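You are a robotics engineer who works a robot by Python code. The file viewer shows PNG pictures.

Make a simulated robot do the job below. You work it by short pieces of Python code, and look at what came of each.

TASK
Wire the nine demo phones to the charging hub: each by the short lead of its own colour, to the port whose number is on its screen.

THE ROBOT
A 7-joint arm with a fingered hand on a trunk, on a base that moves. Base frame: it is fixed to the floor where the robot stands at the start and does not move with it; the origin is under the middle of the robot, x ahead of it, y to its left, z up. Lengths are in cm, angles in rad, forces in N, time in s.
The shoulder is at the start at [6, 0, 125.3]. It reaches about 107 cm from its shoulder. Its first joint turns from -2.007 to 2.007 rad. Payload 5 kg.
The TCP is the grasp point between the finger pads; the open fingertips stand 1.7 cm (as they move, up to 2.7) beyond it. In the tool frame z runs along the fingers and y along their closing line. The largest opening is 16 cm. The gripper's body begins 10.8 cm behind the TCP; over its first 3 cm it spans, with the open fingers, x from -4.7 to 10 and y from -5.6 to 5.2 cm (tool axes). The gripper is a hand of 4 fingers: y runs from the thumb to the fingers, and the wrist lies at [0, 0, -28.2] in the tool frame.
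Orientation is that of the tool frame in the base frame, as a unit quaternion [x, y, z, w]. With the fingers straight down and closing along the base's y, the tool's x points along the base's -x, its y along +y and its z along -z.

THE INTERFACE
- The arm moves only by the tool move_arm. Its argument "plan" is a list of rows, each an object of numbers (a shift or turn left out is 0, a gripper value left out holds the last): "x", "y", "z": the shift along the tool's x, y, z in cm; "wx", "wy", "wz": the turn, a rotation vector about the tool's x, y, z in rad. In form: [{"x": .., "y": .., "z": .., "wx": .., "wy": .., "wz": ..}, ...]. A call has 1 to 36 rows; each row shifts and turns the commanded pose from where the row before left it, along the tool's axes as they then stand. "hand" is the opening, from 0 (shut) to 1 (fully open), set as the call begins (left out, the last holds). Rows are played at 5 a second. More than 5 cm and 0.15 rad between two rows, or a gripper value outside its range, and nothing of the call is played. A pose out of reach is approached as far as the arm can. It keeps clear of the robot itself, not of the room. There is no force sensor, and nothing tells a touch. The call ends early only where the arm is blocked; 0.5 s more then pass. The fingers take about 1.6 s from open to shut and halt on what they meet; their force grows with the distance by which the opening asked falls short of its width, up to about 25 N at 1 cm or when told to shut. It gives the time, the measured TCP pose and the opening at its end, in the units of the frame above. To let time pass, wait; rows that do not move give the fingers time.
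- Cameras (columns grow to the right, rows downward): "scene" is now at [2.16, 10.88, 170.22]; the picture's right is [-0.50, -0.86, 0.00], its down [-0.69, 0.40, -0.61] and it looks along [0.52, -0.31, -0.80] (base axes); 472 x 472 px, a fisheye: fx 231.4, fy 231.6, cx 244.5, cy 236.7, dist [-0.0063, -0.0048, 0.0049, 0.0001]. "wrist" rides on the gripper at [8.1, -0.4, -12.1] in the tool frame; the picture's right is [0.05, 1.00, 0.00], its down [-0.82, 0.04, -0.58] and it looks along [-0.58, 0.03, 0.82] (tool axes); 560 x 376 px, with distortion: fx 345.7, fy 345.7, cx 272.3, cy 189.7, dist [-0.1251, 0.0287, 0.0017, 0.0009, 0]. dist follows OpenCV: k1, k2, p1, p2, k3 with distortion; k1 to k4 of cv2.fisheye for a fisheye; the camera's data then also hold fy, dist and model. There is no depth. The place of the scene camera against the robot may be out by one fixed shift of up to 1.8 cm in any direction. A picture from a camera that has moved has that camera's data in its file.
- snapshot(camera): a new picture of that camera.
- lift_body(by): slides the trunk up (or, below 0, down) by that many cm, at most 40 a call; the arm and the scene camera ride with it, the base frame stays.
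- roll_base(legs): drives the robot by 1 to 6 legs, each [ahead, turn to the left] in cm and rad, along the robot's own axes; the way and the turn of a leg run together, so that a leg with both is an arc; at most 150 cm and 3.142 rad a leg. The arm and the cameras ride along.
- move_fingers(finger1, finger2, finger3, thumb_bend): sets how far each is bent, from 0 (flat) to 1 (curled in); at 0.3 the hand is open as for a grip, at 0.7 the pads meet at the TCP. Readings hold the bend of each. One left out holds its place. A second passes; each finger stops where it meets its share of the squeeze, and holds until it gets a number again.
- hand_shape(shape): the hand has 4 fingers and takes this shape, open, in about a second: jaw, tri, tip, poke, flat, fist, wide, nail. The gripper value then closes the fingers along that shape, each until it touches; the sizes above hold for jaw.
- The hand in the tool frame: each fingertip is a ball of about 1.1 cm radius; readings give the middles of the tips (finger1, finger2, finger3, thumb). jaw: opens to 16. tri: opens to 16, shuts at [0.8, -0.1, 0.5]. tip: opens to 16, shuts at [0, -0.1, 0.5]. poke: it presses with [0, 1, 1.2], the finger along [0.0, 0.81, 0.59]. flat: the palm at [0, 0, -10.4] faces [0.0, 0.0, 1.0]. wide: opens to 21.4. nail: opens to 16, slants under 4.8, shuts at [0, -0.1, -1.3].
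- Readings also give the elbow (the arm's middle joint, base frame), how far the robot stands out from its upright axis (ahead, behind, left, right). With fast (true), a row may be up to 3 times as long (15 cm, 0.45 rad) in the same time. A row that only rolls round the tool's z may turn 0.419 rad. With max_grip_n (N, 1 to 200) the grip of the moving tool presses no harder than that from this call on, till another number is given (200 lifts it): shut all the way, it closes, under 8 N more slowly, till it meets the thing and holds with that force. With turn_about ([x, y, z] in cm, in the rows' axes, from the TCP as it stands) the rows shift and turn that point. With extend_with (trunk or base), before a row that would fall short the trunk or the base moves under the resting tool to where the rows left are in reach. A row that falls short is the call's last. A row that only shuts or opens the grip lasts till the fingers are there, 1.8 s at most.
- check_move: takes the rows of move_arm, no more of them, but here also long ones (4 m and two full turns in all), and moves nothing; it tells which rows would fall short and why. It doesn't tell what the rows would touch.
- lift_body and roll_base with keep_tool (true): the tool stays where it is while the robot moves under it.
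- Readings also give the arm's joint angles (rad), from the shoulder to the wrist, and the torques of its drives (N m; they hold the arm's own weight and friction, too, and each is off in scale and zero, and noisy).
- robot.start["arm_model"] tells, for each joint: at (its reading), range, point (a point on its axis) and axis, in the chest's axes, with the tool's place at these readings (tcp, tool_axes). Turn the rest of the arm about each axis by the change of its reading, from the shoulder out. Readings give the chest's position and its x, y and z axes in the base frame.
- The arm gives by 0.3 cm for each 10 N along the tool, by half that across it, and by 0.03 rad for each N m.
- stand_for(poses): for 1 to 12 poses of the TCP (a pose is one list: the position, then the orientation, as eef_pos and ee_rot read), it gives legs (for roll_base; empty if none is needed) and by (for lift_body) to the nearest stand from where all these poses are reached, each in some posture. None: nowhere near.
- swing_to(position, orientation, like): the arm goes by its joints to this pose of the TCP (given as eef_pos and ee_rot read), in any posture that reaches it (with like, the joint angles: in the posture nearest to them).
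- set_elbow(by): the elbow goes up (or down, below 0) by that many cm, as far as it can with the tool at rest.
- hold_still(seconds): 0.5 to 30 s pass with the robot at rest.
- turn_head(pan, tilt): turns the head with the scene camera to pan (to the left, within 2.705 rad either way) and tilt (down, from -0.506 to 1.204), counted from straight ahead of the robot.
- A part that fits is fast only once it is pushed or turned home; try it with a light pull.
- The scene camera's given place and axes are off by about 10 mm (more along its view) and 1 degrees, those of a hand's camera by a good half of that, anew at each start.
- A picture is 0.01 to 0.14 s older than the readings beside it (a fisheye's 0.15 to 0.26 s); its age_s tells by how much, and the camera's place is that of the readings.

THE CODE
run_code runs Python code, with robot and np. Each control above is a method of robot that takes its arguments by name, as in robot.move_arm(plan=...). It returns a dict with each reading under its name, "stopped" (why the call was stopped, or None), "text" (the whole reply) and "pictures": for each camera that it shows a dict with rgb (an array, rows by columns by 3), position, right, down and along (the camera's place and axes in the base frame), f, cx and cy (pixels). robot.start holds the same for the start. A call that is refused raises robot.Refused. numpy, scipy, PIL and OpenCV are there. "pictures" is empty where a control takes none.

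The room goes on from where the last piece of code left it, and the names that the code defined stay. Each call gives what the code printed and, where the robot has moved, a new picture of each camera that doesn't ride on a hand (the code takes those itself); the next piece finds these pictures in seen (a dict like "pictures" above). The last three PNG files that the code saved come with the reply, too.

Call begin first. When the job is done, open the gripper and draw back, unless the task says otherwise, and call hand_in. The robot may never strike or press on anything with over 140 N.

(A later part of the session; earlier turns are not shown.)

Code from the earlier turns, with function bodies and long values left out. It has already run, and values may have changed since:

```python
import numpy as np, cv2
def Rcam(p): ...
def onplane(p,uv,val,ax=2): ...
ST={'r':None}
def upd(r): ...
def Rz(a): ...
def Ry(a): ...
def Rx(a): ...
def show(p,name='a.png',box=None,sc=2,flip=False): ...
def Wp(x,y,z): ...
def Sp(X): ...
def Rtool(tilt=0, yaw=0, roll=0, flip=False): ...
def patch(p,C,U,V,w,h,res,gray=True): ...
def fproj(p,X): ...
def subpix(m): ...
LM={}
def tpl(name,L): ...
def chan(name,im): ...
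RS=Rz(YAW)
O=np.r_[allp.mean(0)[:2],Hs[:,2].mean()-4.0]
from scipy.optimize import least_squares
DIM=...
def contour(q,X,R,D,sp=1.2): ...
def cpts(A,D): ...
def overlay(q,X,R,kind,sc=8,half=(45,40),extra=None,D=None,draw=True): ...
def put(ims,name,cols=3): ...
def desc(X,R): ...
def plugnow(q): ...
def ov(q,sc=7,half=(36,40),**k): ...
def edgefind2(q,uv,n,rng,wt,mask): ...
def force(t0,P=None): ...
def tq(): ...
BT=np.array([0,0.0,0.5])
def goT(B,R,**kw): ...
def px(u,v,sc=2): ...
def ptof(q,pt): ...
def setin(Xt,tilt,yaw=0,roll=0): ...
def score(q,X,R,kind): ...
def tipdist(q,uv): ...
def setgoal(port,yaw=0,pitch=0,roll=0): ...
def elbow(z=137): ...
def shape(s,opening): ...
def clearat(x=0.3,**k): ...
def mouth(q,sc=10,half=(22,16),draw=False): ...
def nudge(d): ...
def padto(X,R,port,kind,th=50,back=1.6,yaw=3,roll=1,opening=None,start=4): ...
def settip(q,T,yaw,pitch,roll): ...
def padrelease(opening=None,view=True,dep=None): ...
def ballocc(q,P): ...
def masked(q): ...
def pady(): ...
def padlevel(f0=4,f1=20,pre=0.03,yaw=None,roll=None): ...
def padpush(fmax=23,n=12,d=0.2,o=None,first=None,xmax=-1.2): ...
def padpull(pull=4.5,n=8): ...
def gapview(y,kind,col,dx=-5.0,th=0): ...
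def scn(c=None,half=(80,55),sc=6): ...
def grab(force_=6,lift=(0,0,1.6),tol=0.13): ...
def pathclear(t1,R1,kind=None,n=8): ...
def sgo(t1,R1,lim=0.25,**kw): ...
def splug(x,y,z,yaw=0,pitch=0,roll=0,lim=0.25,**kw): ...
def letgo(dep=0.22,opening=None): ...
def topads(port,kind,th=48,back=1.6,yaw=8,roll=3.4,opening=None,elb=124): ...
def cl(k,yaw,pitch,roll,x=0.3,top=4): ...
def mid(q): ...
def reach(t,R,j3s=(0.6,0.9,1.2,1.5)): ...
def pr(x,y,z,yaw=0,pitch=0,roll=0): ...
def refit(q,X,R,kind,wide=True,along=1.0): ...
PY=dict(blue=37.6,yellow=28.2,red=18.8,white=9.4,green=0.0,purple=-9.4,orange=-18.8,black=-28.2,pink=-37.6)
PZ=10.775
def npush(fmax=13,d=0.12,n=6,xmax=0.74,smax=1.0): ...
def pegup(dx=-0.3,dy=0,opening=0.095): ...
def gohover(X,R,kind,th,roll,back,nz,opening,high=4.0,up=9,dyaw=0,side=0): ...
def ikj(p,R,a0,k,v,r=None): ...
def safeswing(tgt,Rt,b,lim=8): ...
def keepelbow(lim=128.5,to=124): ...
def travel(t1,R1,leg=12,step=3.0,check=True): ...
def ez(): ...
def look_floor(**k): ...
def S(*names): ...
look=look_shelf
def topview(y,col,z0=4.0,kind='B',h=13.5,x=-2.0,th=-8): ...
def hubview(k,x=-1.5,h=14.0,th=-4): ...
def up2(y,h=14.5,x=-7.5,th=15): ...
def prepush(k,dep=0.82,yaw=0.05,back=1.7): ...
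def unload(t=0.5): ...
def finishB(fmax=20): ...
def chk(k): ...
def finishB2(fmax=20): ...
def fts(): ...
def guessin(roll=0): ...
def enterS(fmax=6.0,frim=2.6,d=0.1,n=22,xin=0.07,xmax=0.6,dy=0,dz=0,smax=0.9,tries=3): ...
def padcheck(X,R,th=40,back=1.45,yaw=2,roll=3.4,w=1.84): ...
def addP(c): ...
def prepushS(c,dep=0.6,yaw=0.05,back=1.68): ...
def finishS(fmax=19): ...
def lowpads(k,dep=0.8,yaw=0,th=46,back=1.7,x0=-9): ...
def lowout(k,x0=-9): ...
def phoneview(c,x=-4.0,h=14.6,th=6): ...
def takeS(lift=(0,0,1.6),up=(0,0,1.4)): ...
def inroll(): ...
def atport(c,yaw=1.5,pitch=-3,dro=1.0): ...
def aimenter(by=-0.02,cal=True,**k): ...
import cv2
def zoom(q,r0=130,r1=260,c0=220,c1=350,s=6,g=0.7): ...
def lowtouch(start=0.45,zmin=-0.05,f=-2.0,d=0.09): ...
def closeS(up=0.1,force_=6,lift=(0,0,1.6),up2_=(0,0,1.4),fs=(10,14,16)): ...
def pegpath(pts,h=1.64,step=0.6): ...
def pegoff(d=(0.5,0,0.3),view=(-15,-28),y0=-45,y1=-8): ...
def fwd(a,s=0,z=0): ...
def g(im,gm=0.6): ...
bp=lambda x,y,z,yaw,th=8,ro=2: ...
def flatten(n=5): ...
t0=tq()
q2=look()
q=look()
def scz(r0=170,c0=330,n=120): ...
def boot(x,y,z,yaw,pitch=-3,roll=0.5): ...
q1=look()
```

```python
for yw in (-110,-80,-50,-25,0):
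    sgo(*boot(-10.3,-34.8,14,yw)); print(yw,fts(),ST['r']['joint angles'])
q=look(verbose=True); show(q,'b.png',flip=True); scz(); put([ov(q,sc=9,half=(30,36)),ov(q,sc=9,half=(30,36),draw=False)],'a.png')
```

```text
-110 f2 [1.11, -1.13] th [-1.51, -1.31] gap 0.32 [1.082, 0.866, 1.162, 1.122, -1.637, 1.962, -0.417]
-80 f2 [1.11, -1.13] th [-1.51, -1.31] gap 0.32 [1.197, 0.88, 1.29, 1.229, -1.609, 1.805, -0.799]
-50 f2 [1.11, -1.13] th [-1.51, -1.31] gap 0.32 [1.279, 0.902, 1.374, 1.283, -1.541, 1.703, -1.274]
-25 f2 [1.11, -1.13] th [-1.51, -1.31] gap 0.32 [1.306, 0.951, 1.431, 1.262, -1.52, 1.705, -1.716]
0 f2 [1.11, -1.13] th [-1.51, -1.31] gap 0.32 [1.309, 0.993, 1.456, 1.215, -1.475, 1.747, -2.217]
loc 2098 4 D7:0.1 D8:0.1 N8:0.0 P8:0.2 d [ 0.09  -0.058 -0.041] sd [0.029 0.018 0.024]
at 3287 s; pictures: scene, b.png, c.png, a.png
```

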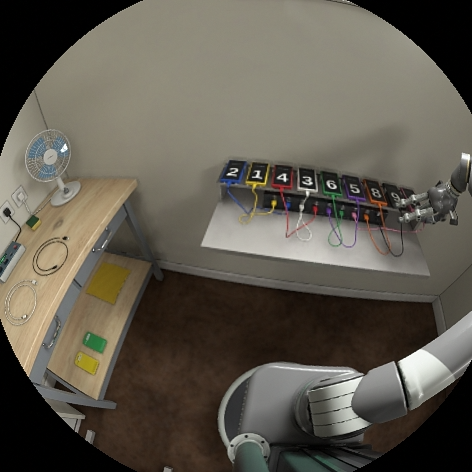

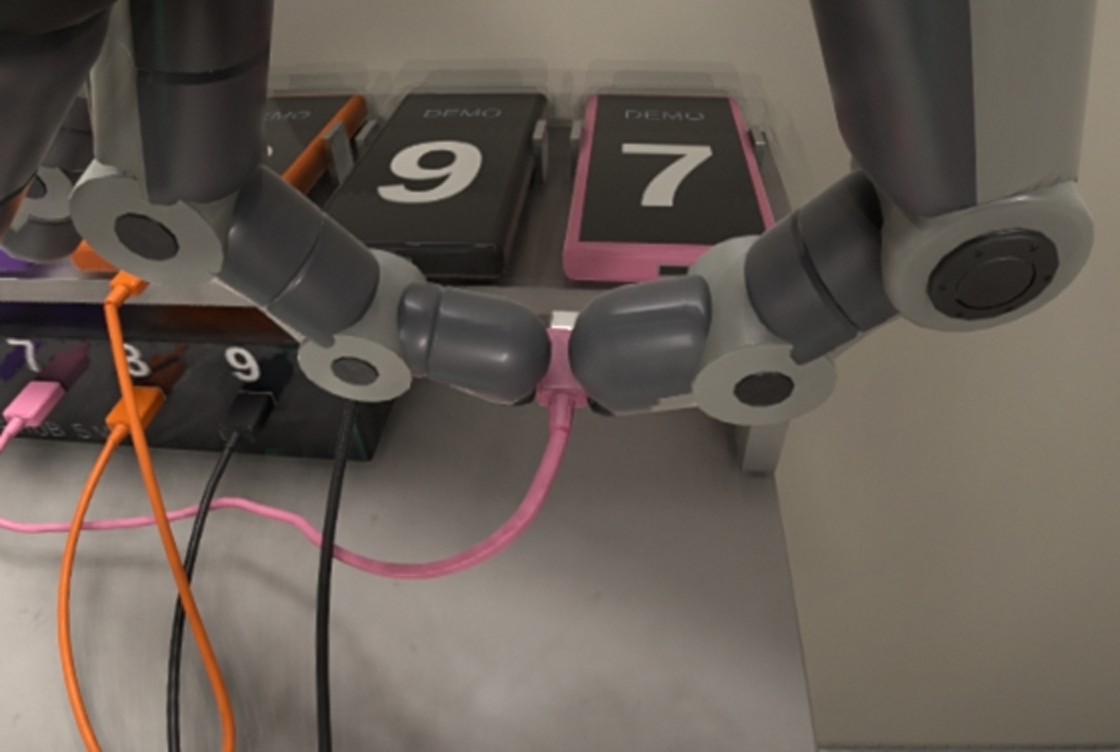

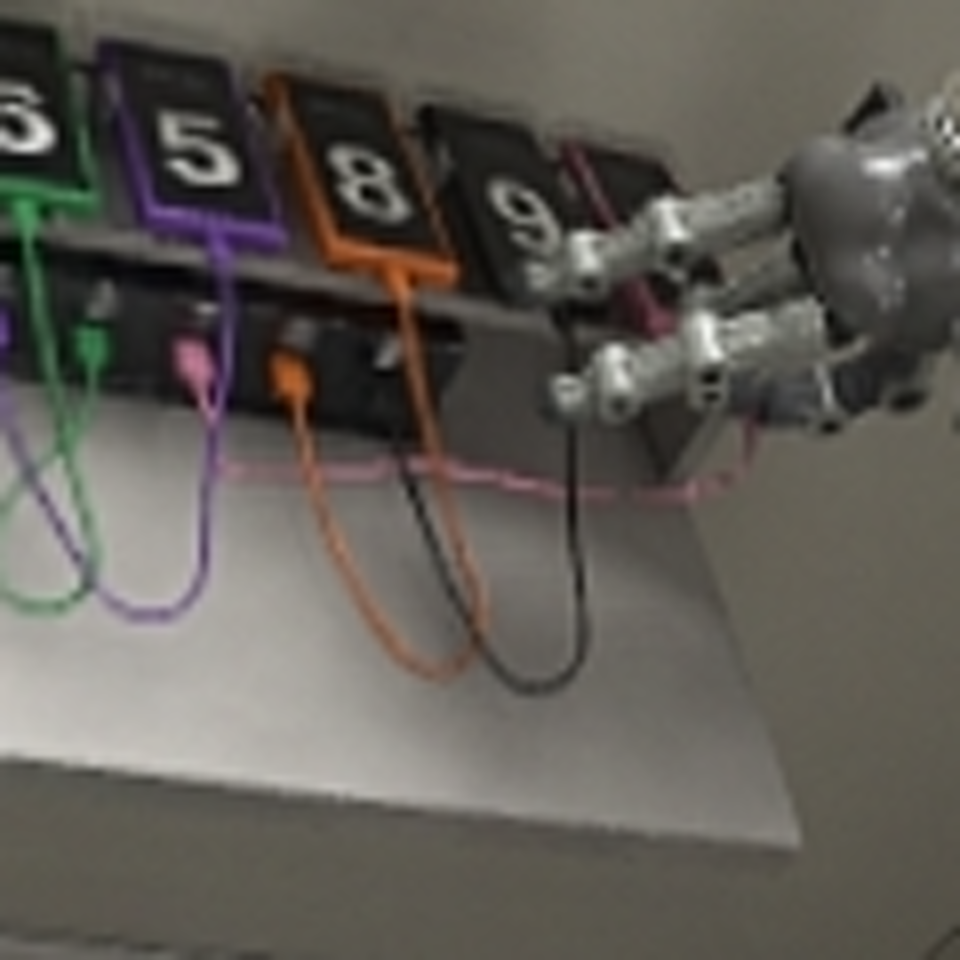

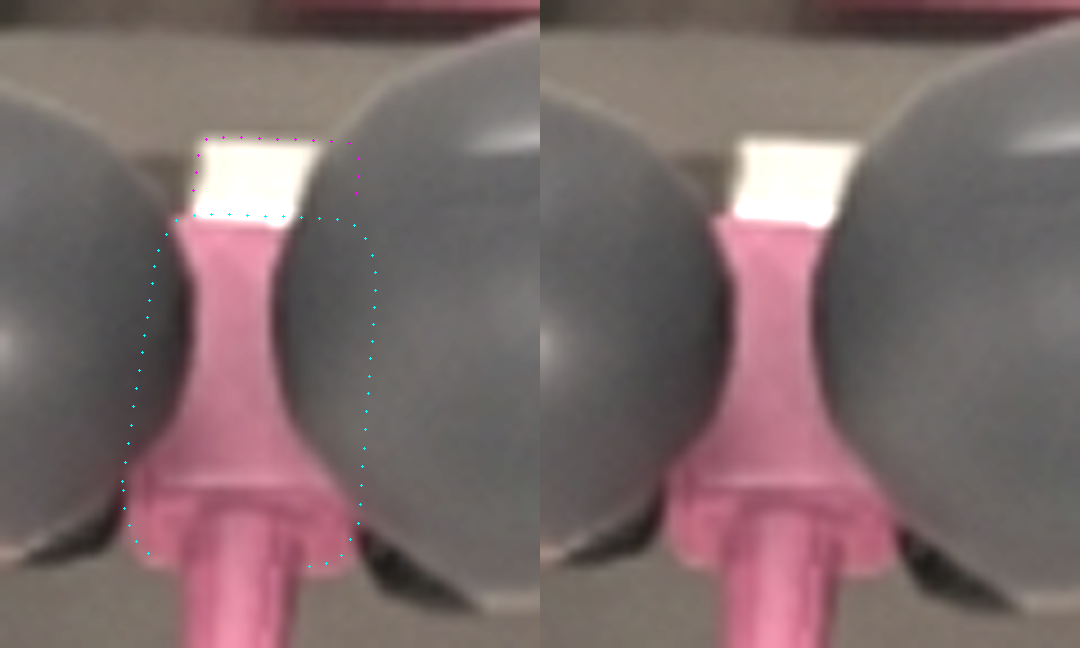

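```python
splug(-5.0,PY['pink']+0.5,13.0,1,-3,0.5); q=atport('pink',yaw=1.0,dro=2.0); q=look(verbose=True); put([mouth(q)],'c.png')
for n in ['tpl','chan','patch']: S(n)
print({k:(v.shape if hasattr(v,'shape') and v.size>4 else v) for k,v in LM['d8l'].items()})
```

```text
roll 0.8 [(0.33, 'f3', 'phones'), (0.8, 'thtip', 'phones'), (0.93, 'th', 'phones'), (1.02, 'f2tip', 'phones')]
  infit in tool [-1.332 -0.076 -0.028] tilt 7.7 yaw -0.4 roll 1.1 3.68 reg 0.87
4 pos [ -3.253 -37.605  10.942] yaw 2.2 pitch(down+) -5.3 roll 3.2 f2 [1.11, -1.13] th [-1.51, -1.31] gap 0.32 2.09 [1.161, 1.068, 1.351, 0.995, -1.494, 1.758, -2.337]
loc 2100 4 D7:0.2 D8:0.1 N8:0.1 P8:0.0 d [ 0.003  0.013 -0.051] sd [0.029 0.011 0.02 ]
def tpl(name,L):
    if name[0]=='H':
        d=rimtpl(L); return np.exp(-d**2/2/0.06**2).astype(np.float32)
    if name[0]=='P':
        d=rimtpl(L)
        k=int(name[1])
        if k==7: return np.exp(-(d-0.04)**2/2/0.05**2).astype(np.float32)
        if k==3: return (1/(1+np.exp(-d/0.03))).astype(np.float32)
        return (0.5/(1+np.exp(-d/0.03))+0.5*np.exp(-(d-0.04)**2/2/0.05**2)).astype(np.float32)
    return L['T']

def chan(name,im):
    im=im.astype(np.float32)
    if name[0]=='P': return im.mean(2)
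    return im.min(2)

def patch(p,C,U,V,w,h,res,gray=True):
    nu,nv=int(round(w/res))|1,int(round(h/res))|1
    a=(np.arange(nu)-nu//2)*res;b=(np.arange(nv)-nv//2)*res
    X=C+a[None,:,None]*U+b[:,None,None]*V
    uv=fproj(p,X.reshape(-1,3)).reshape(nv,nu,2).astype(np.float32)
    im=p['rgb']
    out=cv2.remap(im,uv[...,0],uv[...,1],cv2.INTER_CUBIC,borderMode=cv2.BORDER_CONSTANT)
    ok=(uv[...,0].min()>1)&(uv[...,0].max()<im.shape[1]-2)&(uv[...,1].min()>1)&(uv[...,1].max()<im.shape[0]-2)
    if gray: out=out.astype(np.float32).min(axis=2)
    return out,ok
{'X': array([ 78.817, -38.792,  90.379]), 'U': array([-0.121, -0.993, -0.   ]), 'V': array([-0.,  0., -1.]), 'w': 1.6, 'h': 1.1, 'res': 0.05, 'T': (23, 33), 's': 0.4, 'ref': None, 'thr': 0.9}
at 3289 s; pictures: scene, a.png, b.png, c.png
```

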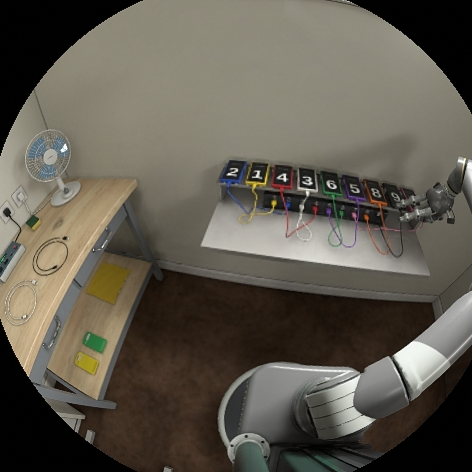

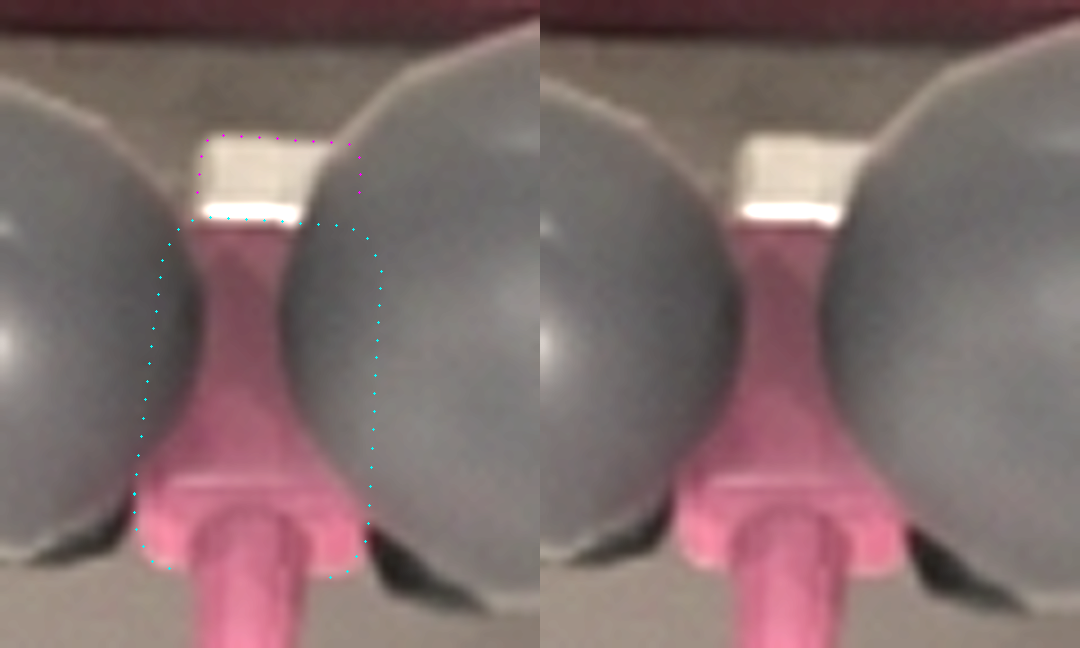

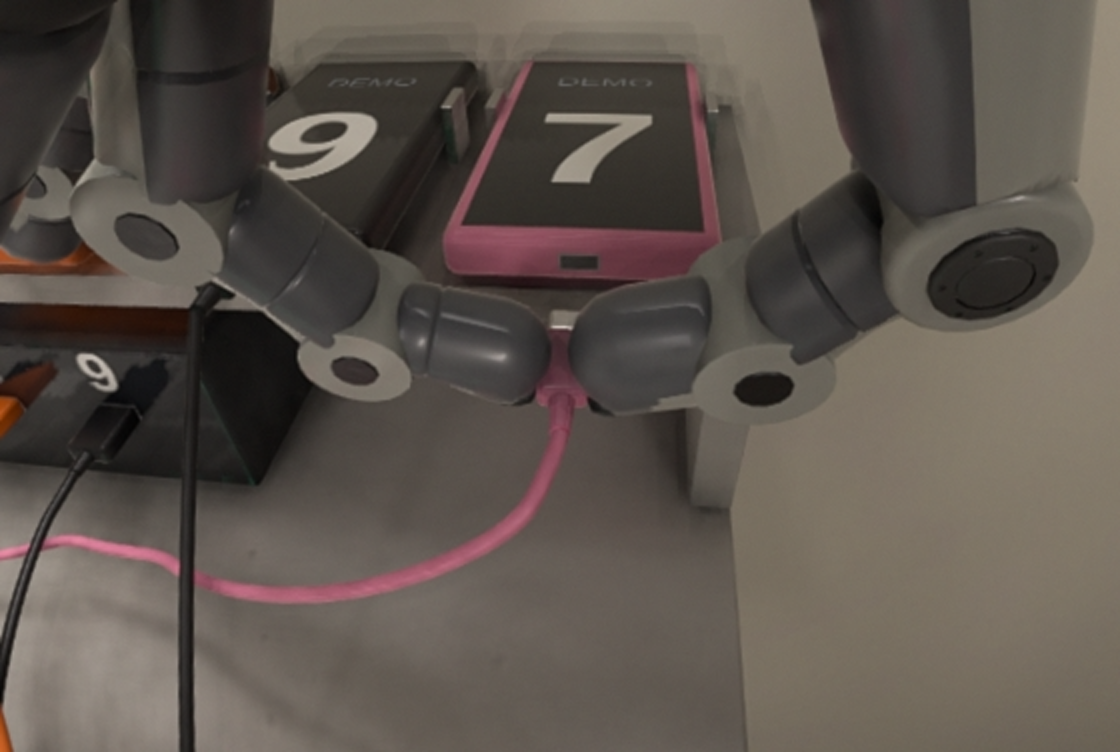

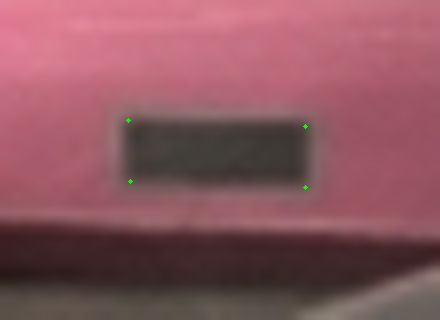

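```python
setin([-1.33,-0.08,-0.035],8.8,-0.7,-0.3); setgoal((PY['pink'],PZ),0.8,-3,1.7); print(clearat(0.25)[:4]); r_=aimenter(); print(r_)
```

```text
[(0.34, 'f3', 'phones'), (0.82, 'thtip', 'phones'), (0.98, 'th', 'phones'), (1.0, 'f2tip', 'phones')]
 touch lm 1 tip [ -0.452 -38.847  10.91 ] corner -0.443 F [-0.6  0.   0.3] f3 0.49
 touch lm 1 tip [ -0.2   -38.821  10.808] corner -0.191 F [-1.   0.2  0.4] f3 0.4
 touch lm 1 tip [ -0.078 -38.83   10.8  ] corner -0.069 F [-1.   0.2  0.1] f3 0.37
 touch lm 1 tip [ -0.004 -38.814  10.768] corner 0.005 F [-1.  -0.   0.3] f3 0.36
 touch lm 1 tip [ -0.022 -38.826  10.769] corner -0.013 F [-0.6  0.2  0.7] f3 0.35
 touch lm 1 tip [ -0.029 -38.841  10.859] corner -0.020 F [ 2.4 -0.   0.4] f3 0.46
  xfix in tool [-1.346 -0.079 -0.015] tilt 8.8 yaw -0.7 roll -0.3 zp -0.22
  servo 0 lm 3 tip [ -0.887 -37.539  10.809] rot [-0.   0.2 -0.1]
  servo 1 lm 1 tip [ -0.366 -37.563  10.706] rot [-0.2  0.1 -0.1]
  servo 2 lm 1 tip [ -0.238 -37.567  10.754] rot [-0.1  0.1 -0.1]
  servo 3 lm 1 tip [ -0.365 -37.633  10.847] rot [-0.1  0.1 -0. ]
  servo 4 lm 1 tip [ -0.26  -37.589  10.722] rot [-0.1  0.1 -0.1]
  servo 5 lm 1 tip [ -0.201 -37.58   10.785] rot [-0.   0.2 -0. ]
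  servo 6 lm 1 tip [ -0.429 -37.677  10.876] rot [-0.1  0.1 -0.1]
 enter lm 1 tip [ -0.212 -37.663  10.728] F [-0.4  0.1  0.2] slip [ 0. -0.  1.] f3 0.43 gap 0.32
 enter lm 1 tip [ -0.078 -37.679  10.833] F [-0.3 -0.   0.4] slip [ 0.1 -0.   1. ] f3 0.52 gap 0.32
 enter lm 1 tip [  0.018 -37.555  10.816] F [0.3 0.1 0.8] slip [ 0.1 -0.1  1. ] f3 0.55 gap 0.32
 enter lm 1 tip [  0.021 -37.629  10.822] F [ 1.6 -0.9 -0.3] slip [ 0.2 -0.   1. ] f3 0.54 gap 0.32
 enter lm 1 tip [  0.051 -37.64   10.841] F [ 2.4 -0.5  0.2] slip [0.3 0.  1. ] f3 0.55 gap 0.32
 enter lm 1 tip [  0.136 -37.641  10.797] F [ 4.6 -0.4 -0.9] slip [ 0.2 -0.2  1. ] f3 0.5 gap 0.32
 enter lm 1 tip [  0.177 -37.661  10.801] F [ 6.7 -1.8  0.2] slip [ 0.4 -0.2  0.9] f3 0.52 gap 0.32
in
in
at 3305 s; pictures: scene, a.png, b.png
```

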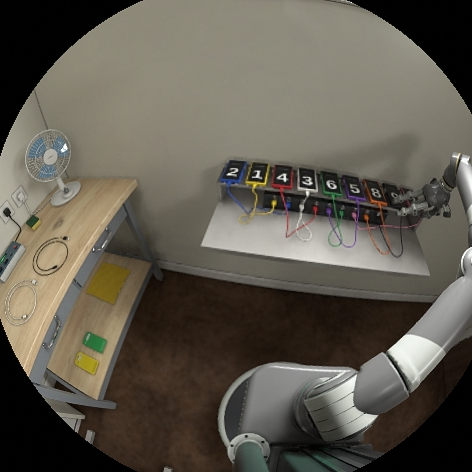

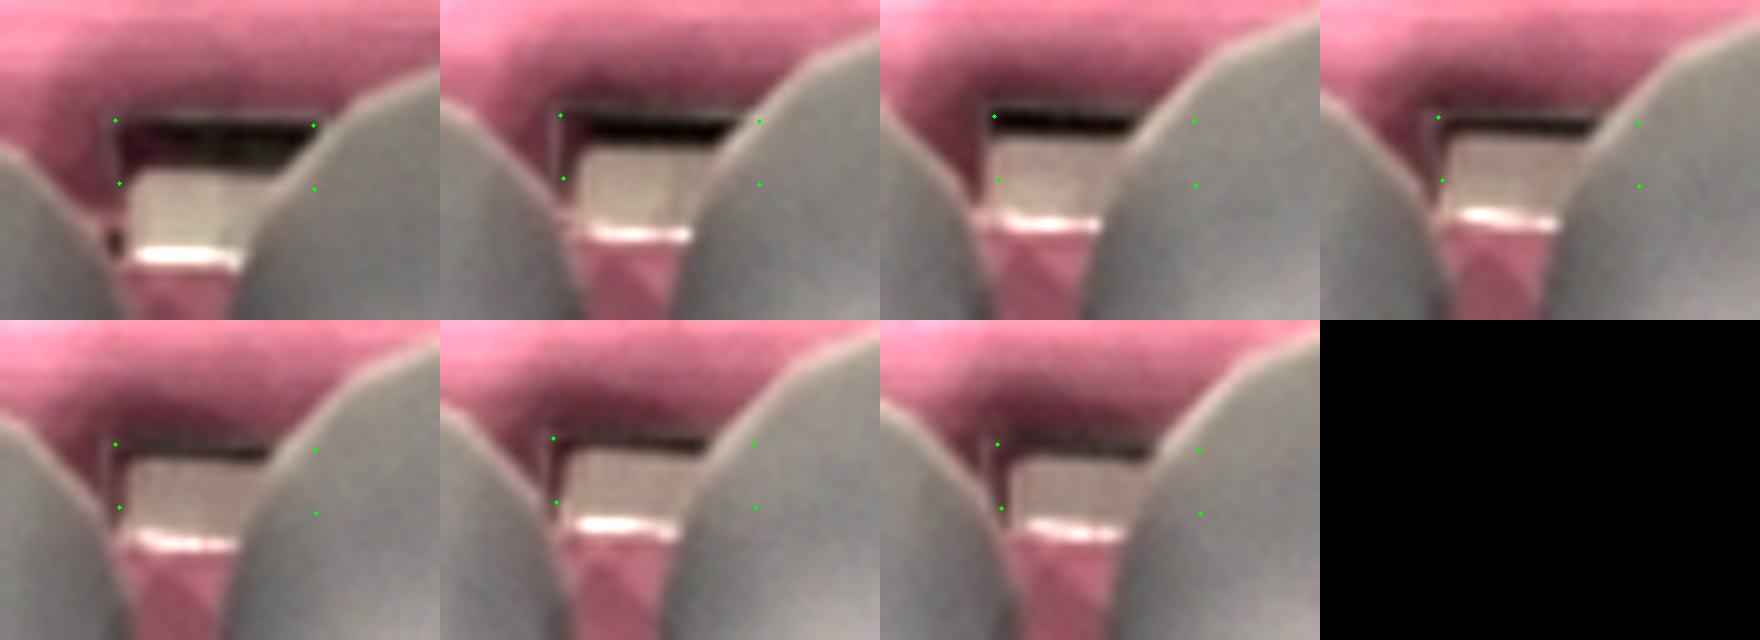

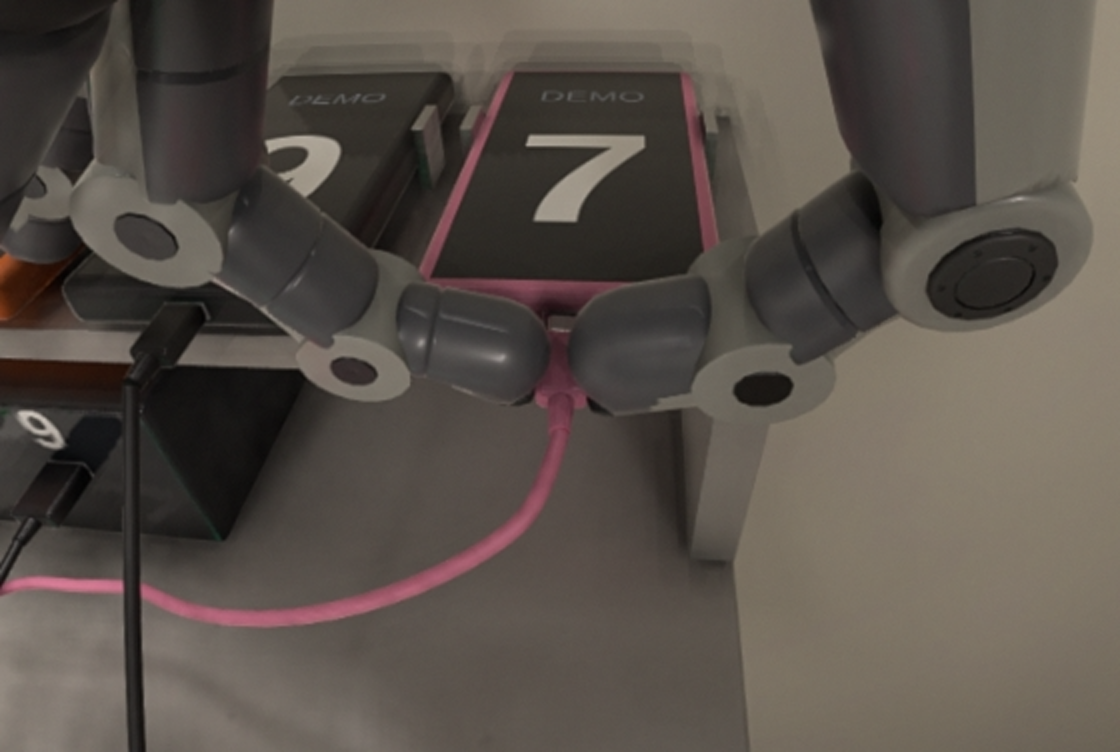

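```python
q=nudge((0.06,0,0)); X,R=letgo(0.18); print(padcheck(X,R,back=1.62),ST['r']['fingertips'])
```

```text
nudge (0.06, 0, 0) lm 1 tip [  0.175 -37.658  10.799] F [ 6.2 -1.6  0.2] slip [0. 0. 1.] f3 0.52
hang depth 0.15 pos [ -0.517 -37.584  10.518] yaw -1.3 pitch(down+) -22.5 roll 0.1 0.44
[[(0.82, 'thtip', 'phones'), (0.98, 'f2tip', 'phones')], [(1.57, 'thtip', 'phones'), (1.74, 'f2tip', 'phones')], [(3.58, 'thtip', 'phones'), (3.77, 'f2tip', 'phones')]] [[2.94, 12.44, -1.5], [-0.07, 1.66, -1.17], [-3.01, 12.44, -1.48], [0.0, -2.0, -1.39]]
at 3309 s; pictures: scene, a.png, b.png
```

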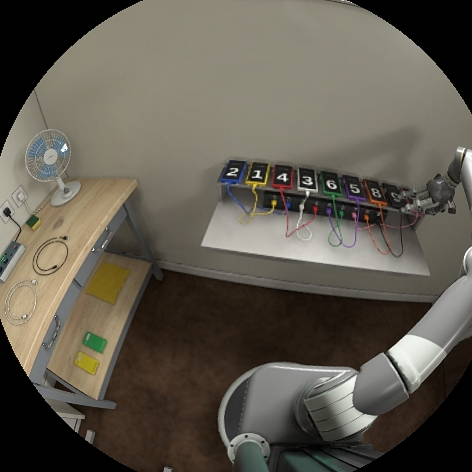

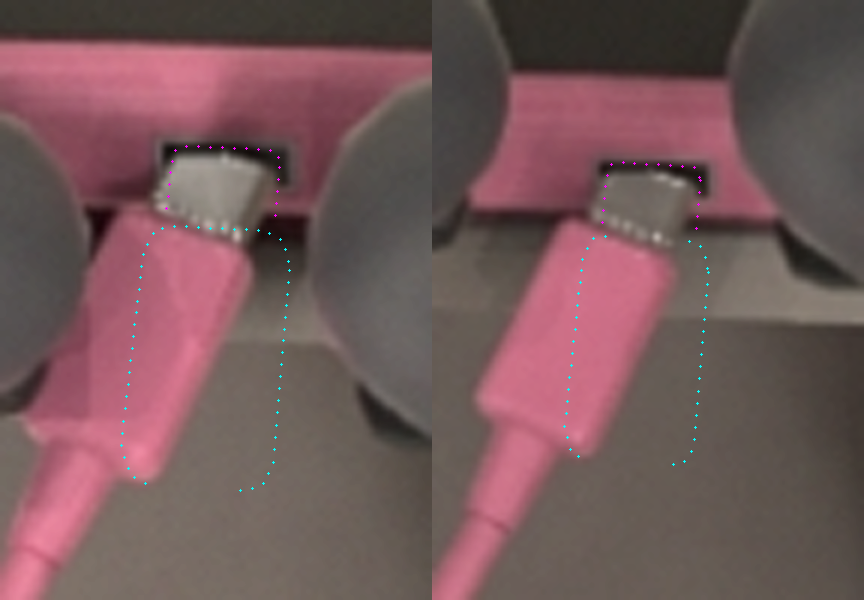

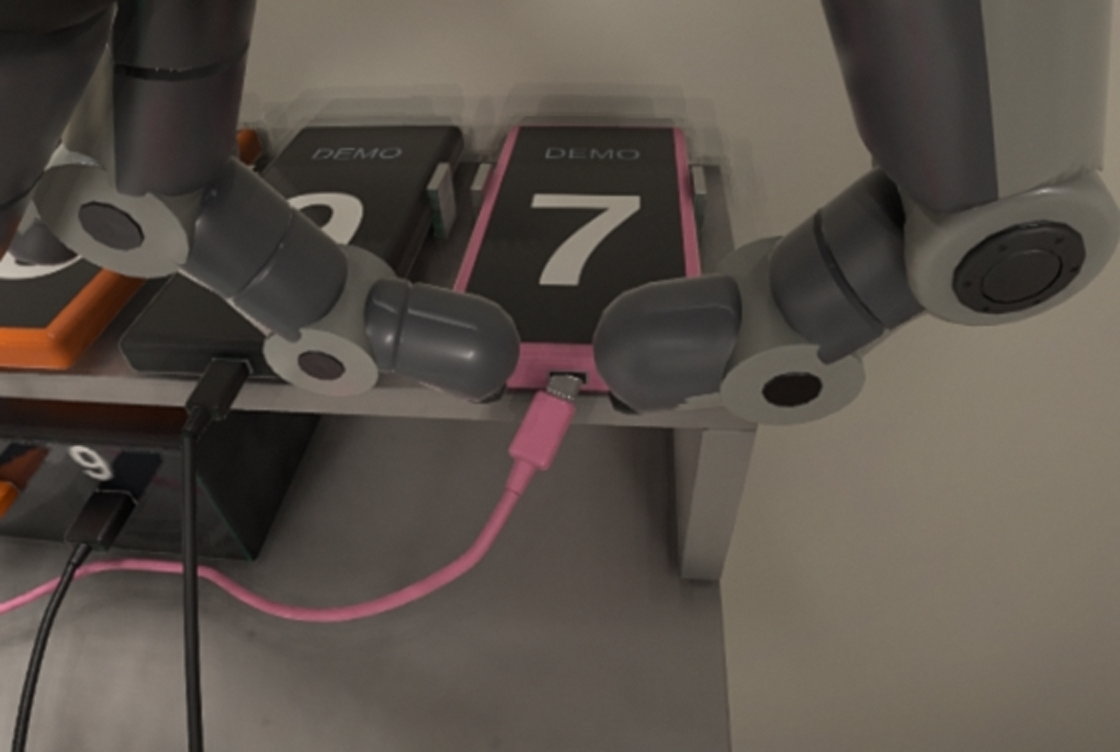

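```python
def hangfit2(qs,port,kind,guesses,dep=0.15,sd=0.05):
    D=DIM[kind]; l=D['l']
    def un(x):
        R=RS@Rz(x[1])@Ry(x[2])@Rx(x[3]); return Wp(0.1,port[0]+x[4],port[1]+x[5])+R[:,0]*(x[0]-0.1-l),R
    best=None
    for x0 in guesses:
        x=np.array(x0,float)
        for rng in (5,3,2,1.5):
            X,R=un(x); ob=[]
            for q in qs:
                A=contour(q,X,R,D,1.0); A=A[A[:,0]==0]; M=cpts(A,D); uv=fproj(q,X+M@R.T); n=A[:,4:6]
                off,w=edgefind2(q,uv,n,rng,0.3,False); w=w*(tipdist(q,uv)>2); ob.append((q,M,uv+off[:,None]*n,n,w))
            c=max(0.5,rng/3.5)
            def f(x):
                X,R=un(x)
                return np.concatenate([rob((((fproj(q,X+M@R.T)-t)*n).sum(1)-0.2)/c)*w*c/0.5 for q,M,t,n,w in ob]+[np.array([(x[0]-dep)/sd,x[1]/1.0,x[2]/1.0,x[3]/0.3,x[4]/0.06,x[5]/0.03])*3])
            x=least_squares(f,x,x_scale=0.05).x
        X,R=un(x); s=np.mean([score(q,X,R,kind) for q in qs]); print('  ',x.round(2),desc(X,R),round(s,2))
        if best is None or s>best[2]: best=(X,R,s,x)
    X,R,s,x=best; ST['hang']=x; return X,R
q=look(verbose=True)
X,R=hangfit2([q],(PY['pink'],PZ),'S',[[0.15,a,b,0,0,0] for a in (-0.3,-0.45) for b in (-0.25,-0.45,-0.65)])
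put([overlay(q,X,R,'S',8,(45,55))],'a.png'); print(Sp(X-R[:,0]*1.62),padcheck(X,R,back=1.62),padcheck(X,R,back=1.62,yaw=-10))
```

```text
loc 2125 2 D8:0.1 N8:0.0 d [ 0.041 -0.097  0.075] sd [0.031 0.016 0.023]
   [ 0.13 -0.36 -0.33  0.11  0.   -0.  ] pos [ -0.509 -37.37   10.547] yaw -20.6 pitch(down+) -19.0 roll 6.1 4.14
   [ 0.13 -0.36 -0.33  0.11  0.   -0.  ] pos [ -0.508 -37.371  10.547] yaw -20.6 pitch(down+) -19.1 roll 6.5 4.14
   [ 0.13 -0.36 -0.33  0.12  0.   -0.  ] pos [ -0.508 -37.371  10.547] yaw -20.6 pitch(down+) -19.1 roll 6.6 4.14
   [ 0.13 -0.36 -0.33 -0.08 -0.   -0.  ] pos [ -0.511 -37.371  10.548] yaw -20.6 pitch(down+) -19.0 roll -4.4 4.13
   [ 0.13 -0.38 -0.38  0.12  0.   -0.  ] pos [ -0.494 -37.362  10.516] yaw -21.7 pitch(down+) -21.8 roll 6.8 4.16
   [ 0.13 -0.36 -0.33  0.11  0.   -0.  ] pos [ -0.509 -37.37   10.547] yaw -20.6 pitch(down+) -19.0 roll 6.1 4.14
[ -1.892 -36.806   9.914] [[(0.7, 'thtip', 'phones'), (0.85, 'f2tip', 'phones')], [(1.45, 'thtip', 'phones'), (1.62, 'f2tip', 'phones')], [(3.47, 'thtip', 'phones'), (3.66, 'f2tip', 'phones')]] [[(0.43, 'f2tip', 'phones'), (1.08, 'f2tip', 'upper')], [(1.2, 'f2tip', 'phones'), (1.89, 'thtip', 'phones')], [(3.27, 'f2tip', 'phones'), (3.89, 'thtip', 'phones')]]
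at 3309 s; pictures: a.png
```

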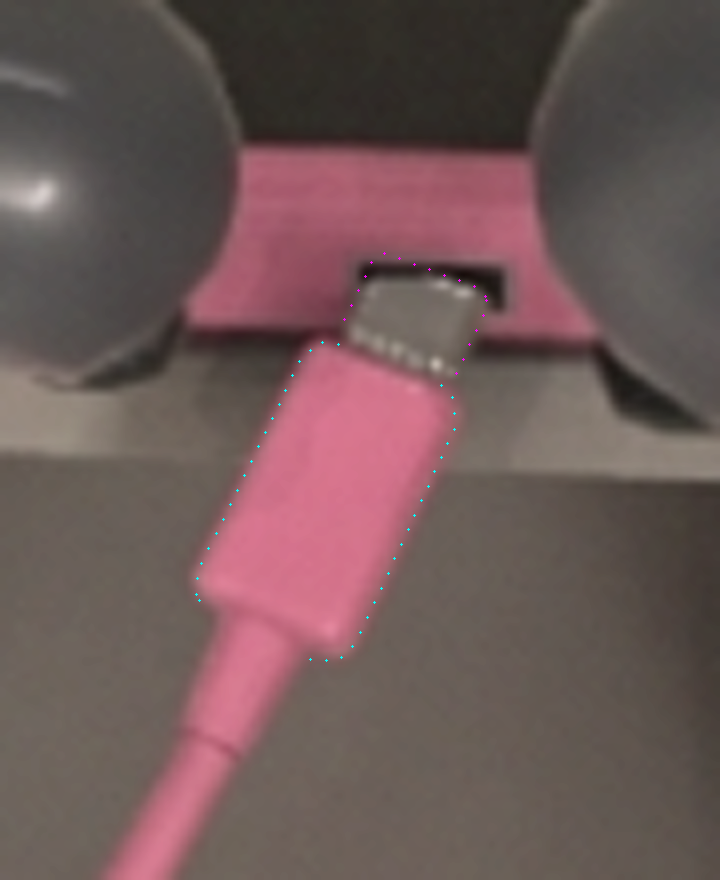

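```python
port=(PY['pink'],PZ); x=ST['hang'].copy()
goT(Wp(-7.5,port[0]+0.5,port[1]+6),Rtool(np.radians(28),np.radians(-3),np.radians(3))); shape('tip',0.125); elbow(126)
goT(Wp(-6.5,port[0]+1.0,port[1]+4.0),Rtool(np.radians(34),np.radians(-8),np.radians(3.4))); q1=look(verbose=True)
X,R=hangfit2([q1],port,'S',[x],dep=x[0],sd=0.04)
put([overlay(q1,X,R,'S',8,(45,55))],'a.png'); show(q1,'b.png',flip=True); print(Sp(X-R[:,0]*1.62),ST['r']['joint angles'])
```

```text
loc 2126 2 D8:0.0 N8:0.0 d [ 0.016 -0.011 -0.034] sd [0.033 0.024 0.024]
   [ 0.13 -0.39 -0.4   0.13 -0.02  0.  ] pos [ -0.483 -37.374  10.511] yaw -22.5 pitch(down+) -23.0 roll 7.2 3.76
[ -1.86  -36.802   9.878] [1.553, 0.808, 1.361, 1.524, -0.984, 0.997, -1.857]
at 3316 s; pictures: scene, a.png, b.png
```

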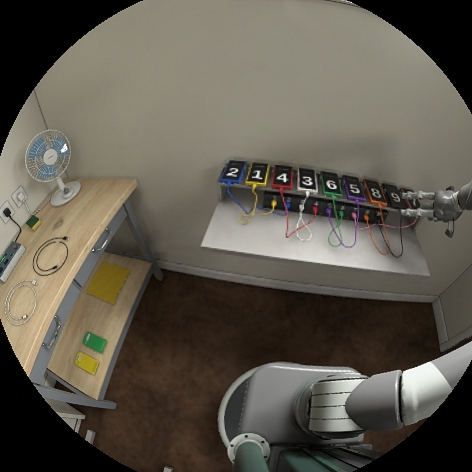

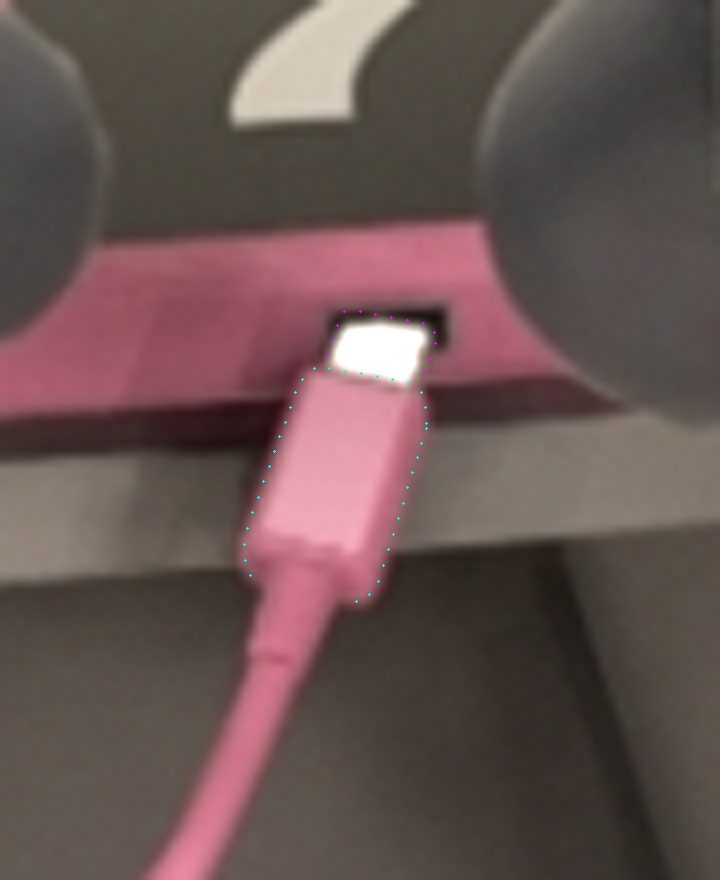

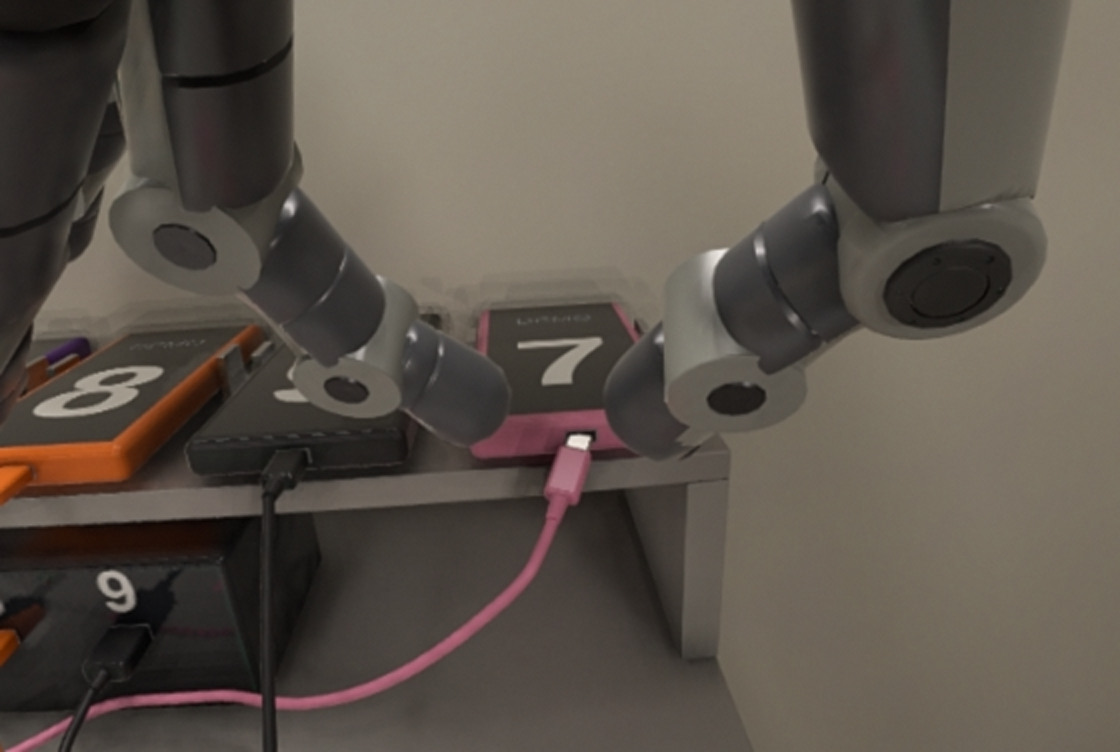

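```python
print(ST['r']['fingertips'])
padto(X,R,port,'S',th=40,back=1.62,yaw=-8,roll=3.4,opening=0.125); print(ST['r']['fingertips'])
```

```text
[[2.99, 12.28, -1.19], [-0.07, 1.97, 0.66], [-2.93, 12.55, -1.47], [0.0, -2.33, 0.37]]
[(0.46, 'f2tip', 'phones'), (1.04, 'thtip', 'phones'), (1.09, 'f2tip', 'upper'), (1.21, 'f2', 'phones')]
pads at [ -1.908 -36.809   9.91 ] err [ 0.06  0.07 -0.03] lm 0 F [ 0.3  0.3 -0.2] [1.466, 0.885, 1.267, 1.552, -1.035, 0.757, -1.71]
[[2.99, 12.28, -1.19], [-0.07, 1.97, 0.66], [-2.93, 12.55, -1.47], [0.0, -2.33, 0.37]]
at 3319 s; pictures: scene, a.png, b.png
```

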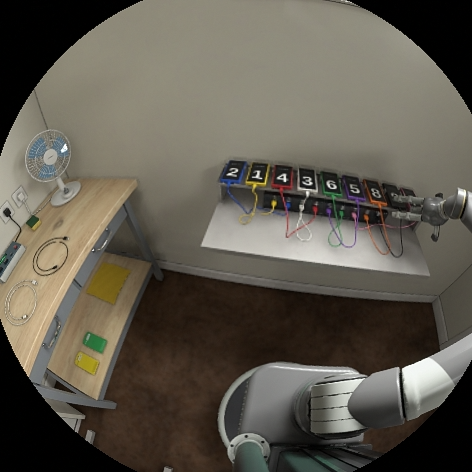

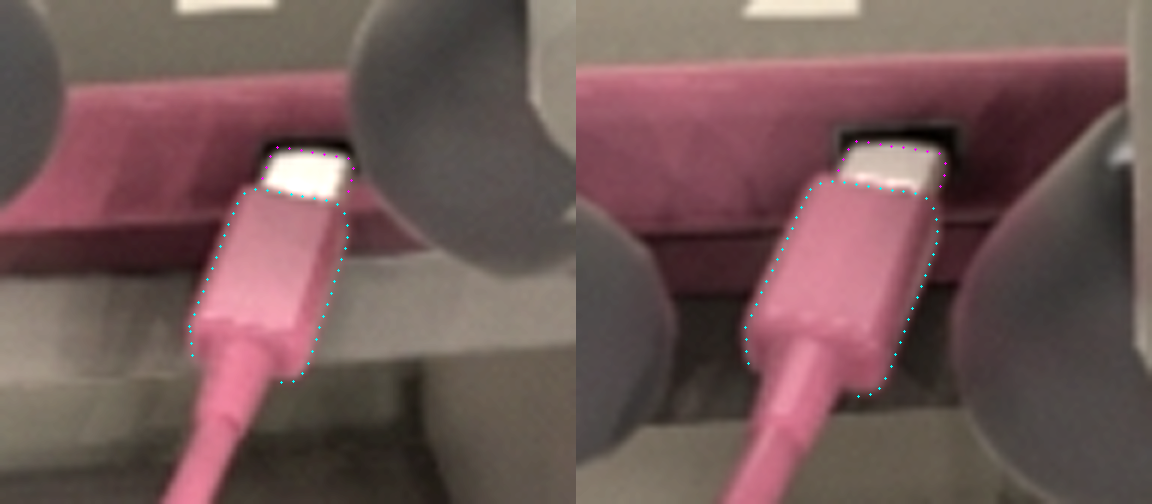

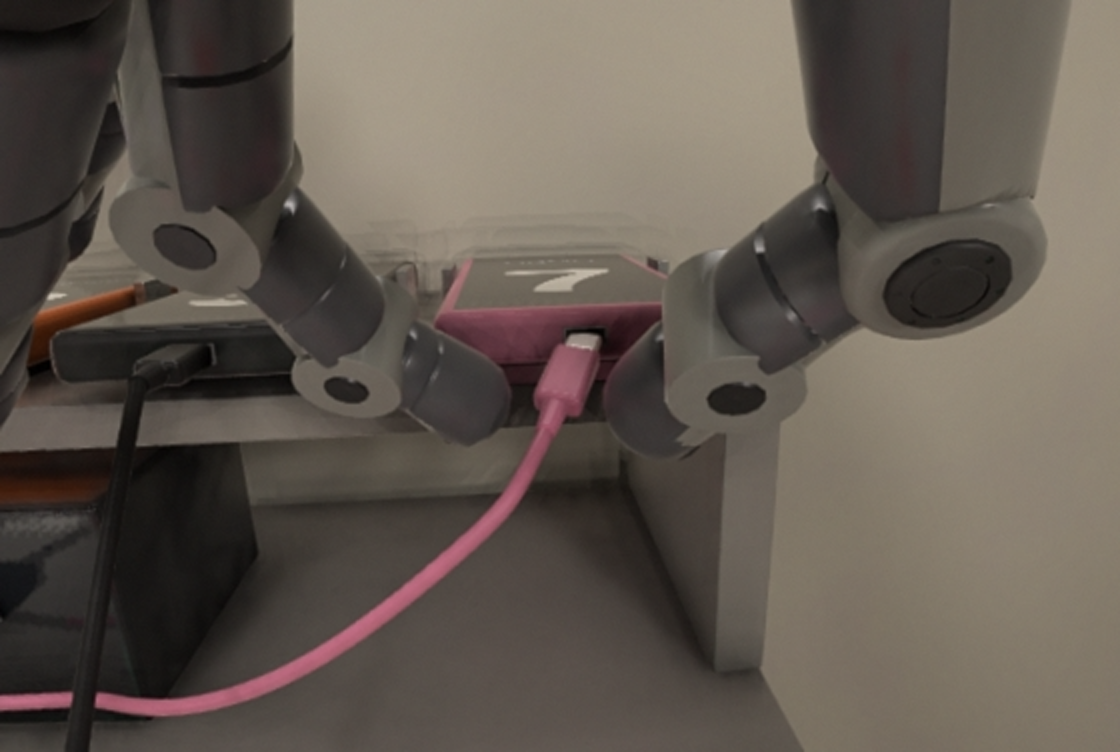

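```python
def match(q,n,s=None,thr=0.7):
    L=LM[n]; s=s or L['s']
    c=(L['X']-q['position'])@Rcam(q)
    if c[2]<3 or np.hypot(c[0],c[1])/c[2]>1.05: return None
    nrm=np.cross(L['U'],L['V']); v=(L['X']-q['position']); dist=np.linalg.norm(v); cs=abs(nrm@v)/dist
    if cs<(0.14 if n=='D8' else 0.3): return None
    if n=='D8' and cs<0.3: s=s*2.5; thr=0.75
    m=int(round(s/L['res']))
    T=tpl(n,L)
    im,ok=patch(q,L['X'],L['U'],L['V'],(T.shape[1]+2*m)*L['res'],(T.shape[0]+2*m)*L['res'],L['res'],False)
    if not ok: return None
    r=subpix(cv2.matchTemplate(chan(n,im),T,cv2.TM_CCOEFF_NORMED))
    if r is None or r[2]<thr: return None
    return fproj(q,L['X']+L['res']*(r[0]*L['U']+r[1]*L['V']))[0],r[2]
print(match(q1,'D8',0.4),fproj(q1,LM['D8']['X']))
for (u,v) in ((716,657),(688,656)): print(Sp(onplane(q1,px(u,v),O[2])[0]))
q=look(verbose=True); print(ptof(q,BT),match(q,'D8',0.4),fproj(q,LM['D8']['X']))
for (u,v) in ((762,666),(717,668)): print(Sp(onplane(q,px(u,v),O[2])[0]))
put([overlay(q,X,R,'S',6,(48,42)),mouth(q)[:,:]],'a.png') if False else put([mouth(q)],'a.png')
```

```text
(array([278.453, 195.377]), np.float32(0.9777501)) [[278.481 195.352]]
[  0.637 -42.923   0.   ]
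[  0.882 -41.806   0.   ]
loc 2131 0  d [0. 0. 0.] sd [0.09  0.094 0.094]
[ -1.908 -36.809   9.91 ] None [[279.806 234.777]]
[  0.82 -43.1    0.  ]
[  0.969 -41.687   0.   ]
at 3319 s; pictures: a.png
```

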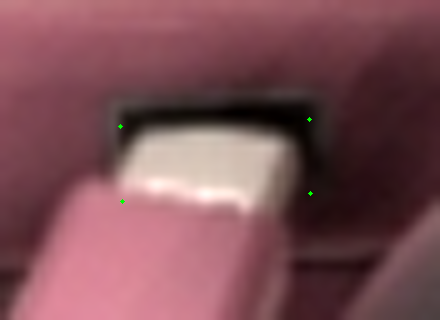

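```python
L=LM['D8']; T=L['T']; m=int(round(1.0/L['res']))
im,ok=patch(q,L['X'],L['U'],L['V'],(T.shape[1]+2*m)*L['res'],(T.shape[0]+2*m)*L['res'],L['res'],False)
C=cv2.matchTemplate(chan('D8',im),T,cv2.TM_CCOEFF_NORMED); print(ok,C.max(),np.unravel_index(C.argmax(),C.shape),m,L['res'],T.shape)
v=L['X']-q['position']; print(abs(np.cross(L['U'],L['V'])@v)/np.linalg.norm(v))
# post foot
Xp=Wp(0.8,-42.3,0.4); U,V=LM['d8l']['U'],LM['d8l']['V']
Tp,ok=patch(q1,Xp,U,V,2.6,2.6,0.05,True); T2,ok2=patch(q,Xp,U,V,2.6,2.6,0.05,True)
put([cv2.resize(im,(400,400)),cv2.cvtColor(cv2.resize(np.clip(Tp*2,0,255).astype(np.uint8),(400,400)),cv2.COLOR_GRAY2RGB),cv2.cvtColor(cv2.resize(np.clip(T2*2,0,255).astype(np.uint8),(400,400)),cv2.COLOR_GRAY2RGB)],'a.png')
```

```text
True 0.92978007 (np.int64(6), np.int64(13)) 12 0.08 (79, 61)
0.12617075756780693
at 3319 s; pictures: a.png
```

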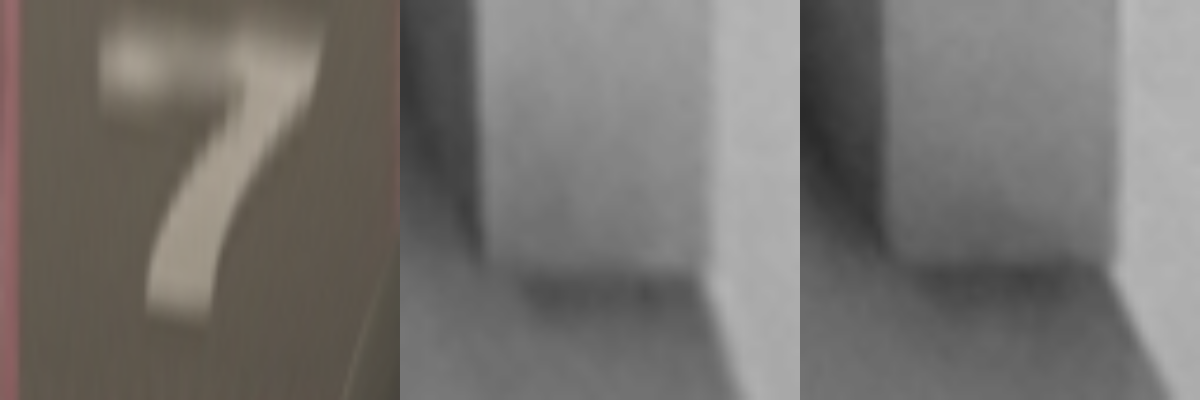

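```python
def match(q,n,s=None,thr=0.7):
    L=LM[n]; s=s or L['s']
    c=(L['X']-q['position'])@Rcam(q)
    if c[2]<3 or np.hypot(c[0],c[1])/c[2]>1.05: return None
    nrm=np.cross(L['U'],L['V']); v=(L['X']-q['position']); dist=np.linalg.norm(v); cs=abs(nrm@v)/dist
    if cs<(0.09 if n=='D8' else 0.3): return None
    if n=='D8' and cs<0.3: s=s*4; thr=0.8
    m=int(round(s/L['res']))
    T=tpl(n,L)
    im,ok=patch(q,L['X'],L['U'],L['V'],(T.shape[1]+2*m)*L['res'],(T.shape[0]+2*m)*L['res'],L['res'],False)
    if not ok: return None
    r=subpix(cv2.matchTemplate(chan(n,im),T,cv2.TM_CCOEFF_NORMED))
    if r is None or r[2]<thr: return None
    return fproj(q,L['X']+L['res']*(r[0]*L['U']+r[1]*L['V']))[0],r[2]
Xp=Wp(0.8,-42.3,0.3); Tp,ok=patch(q1,Xp,U,V,2.2,2.0,0.05,True)
LM['xpost']=dict(X=Xp,U=U,V=V,w=2.2,h=2.0,res=0.05,T=Tp.astype(np.float32),s=0.4,ref=None,thr=0.88)
q=look(verbose=True); print(ptof(q,BT),Sp(ST['G']['B'])); put([mouth(q)],'a.png'); put([overlay(q,X,R,'S',6,(48,42))],'b.png')
```

```text
loc 2132 2 D8:0.1 xpost:0.4 d [ 0.01  -0.058 -0.029] sd [0.034 0.017 0.018]
[ -1.951 -36.793   9.855] [ -1.852 -36.743   9.882]
at 3319 s; pictures: a.png, b.png
```

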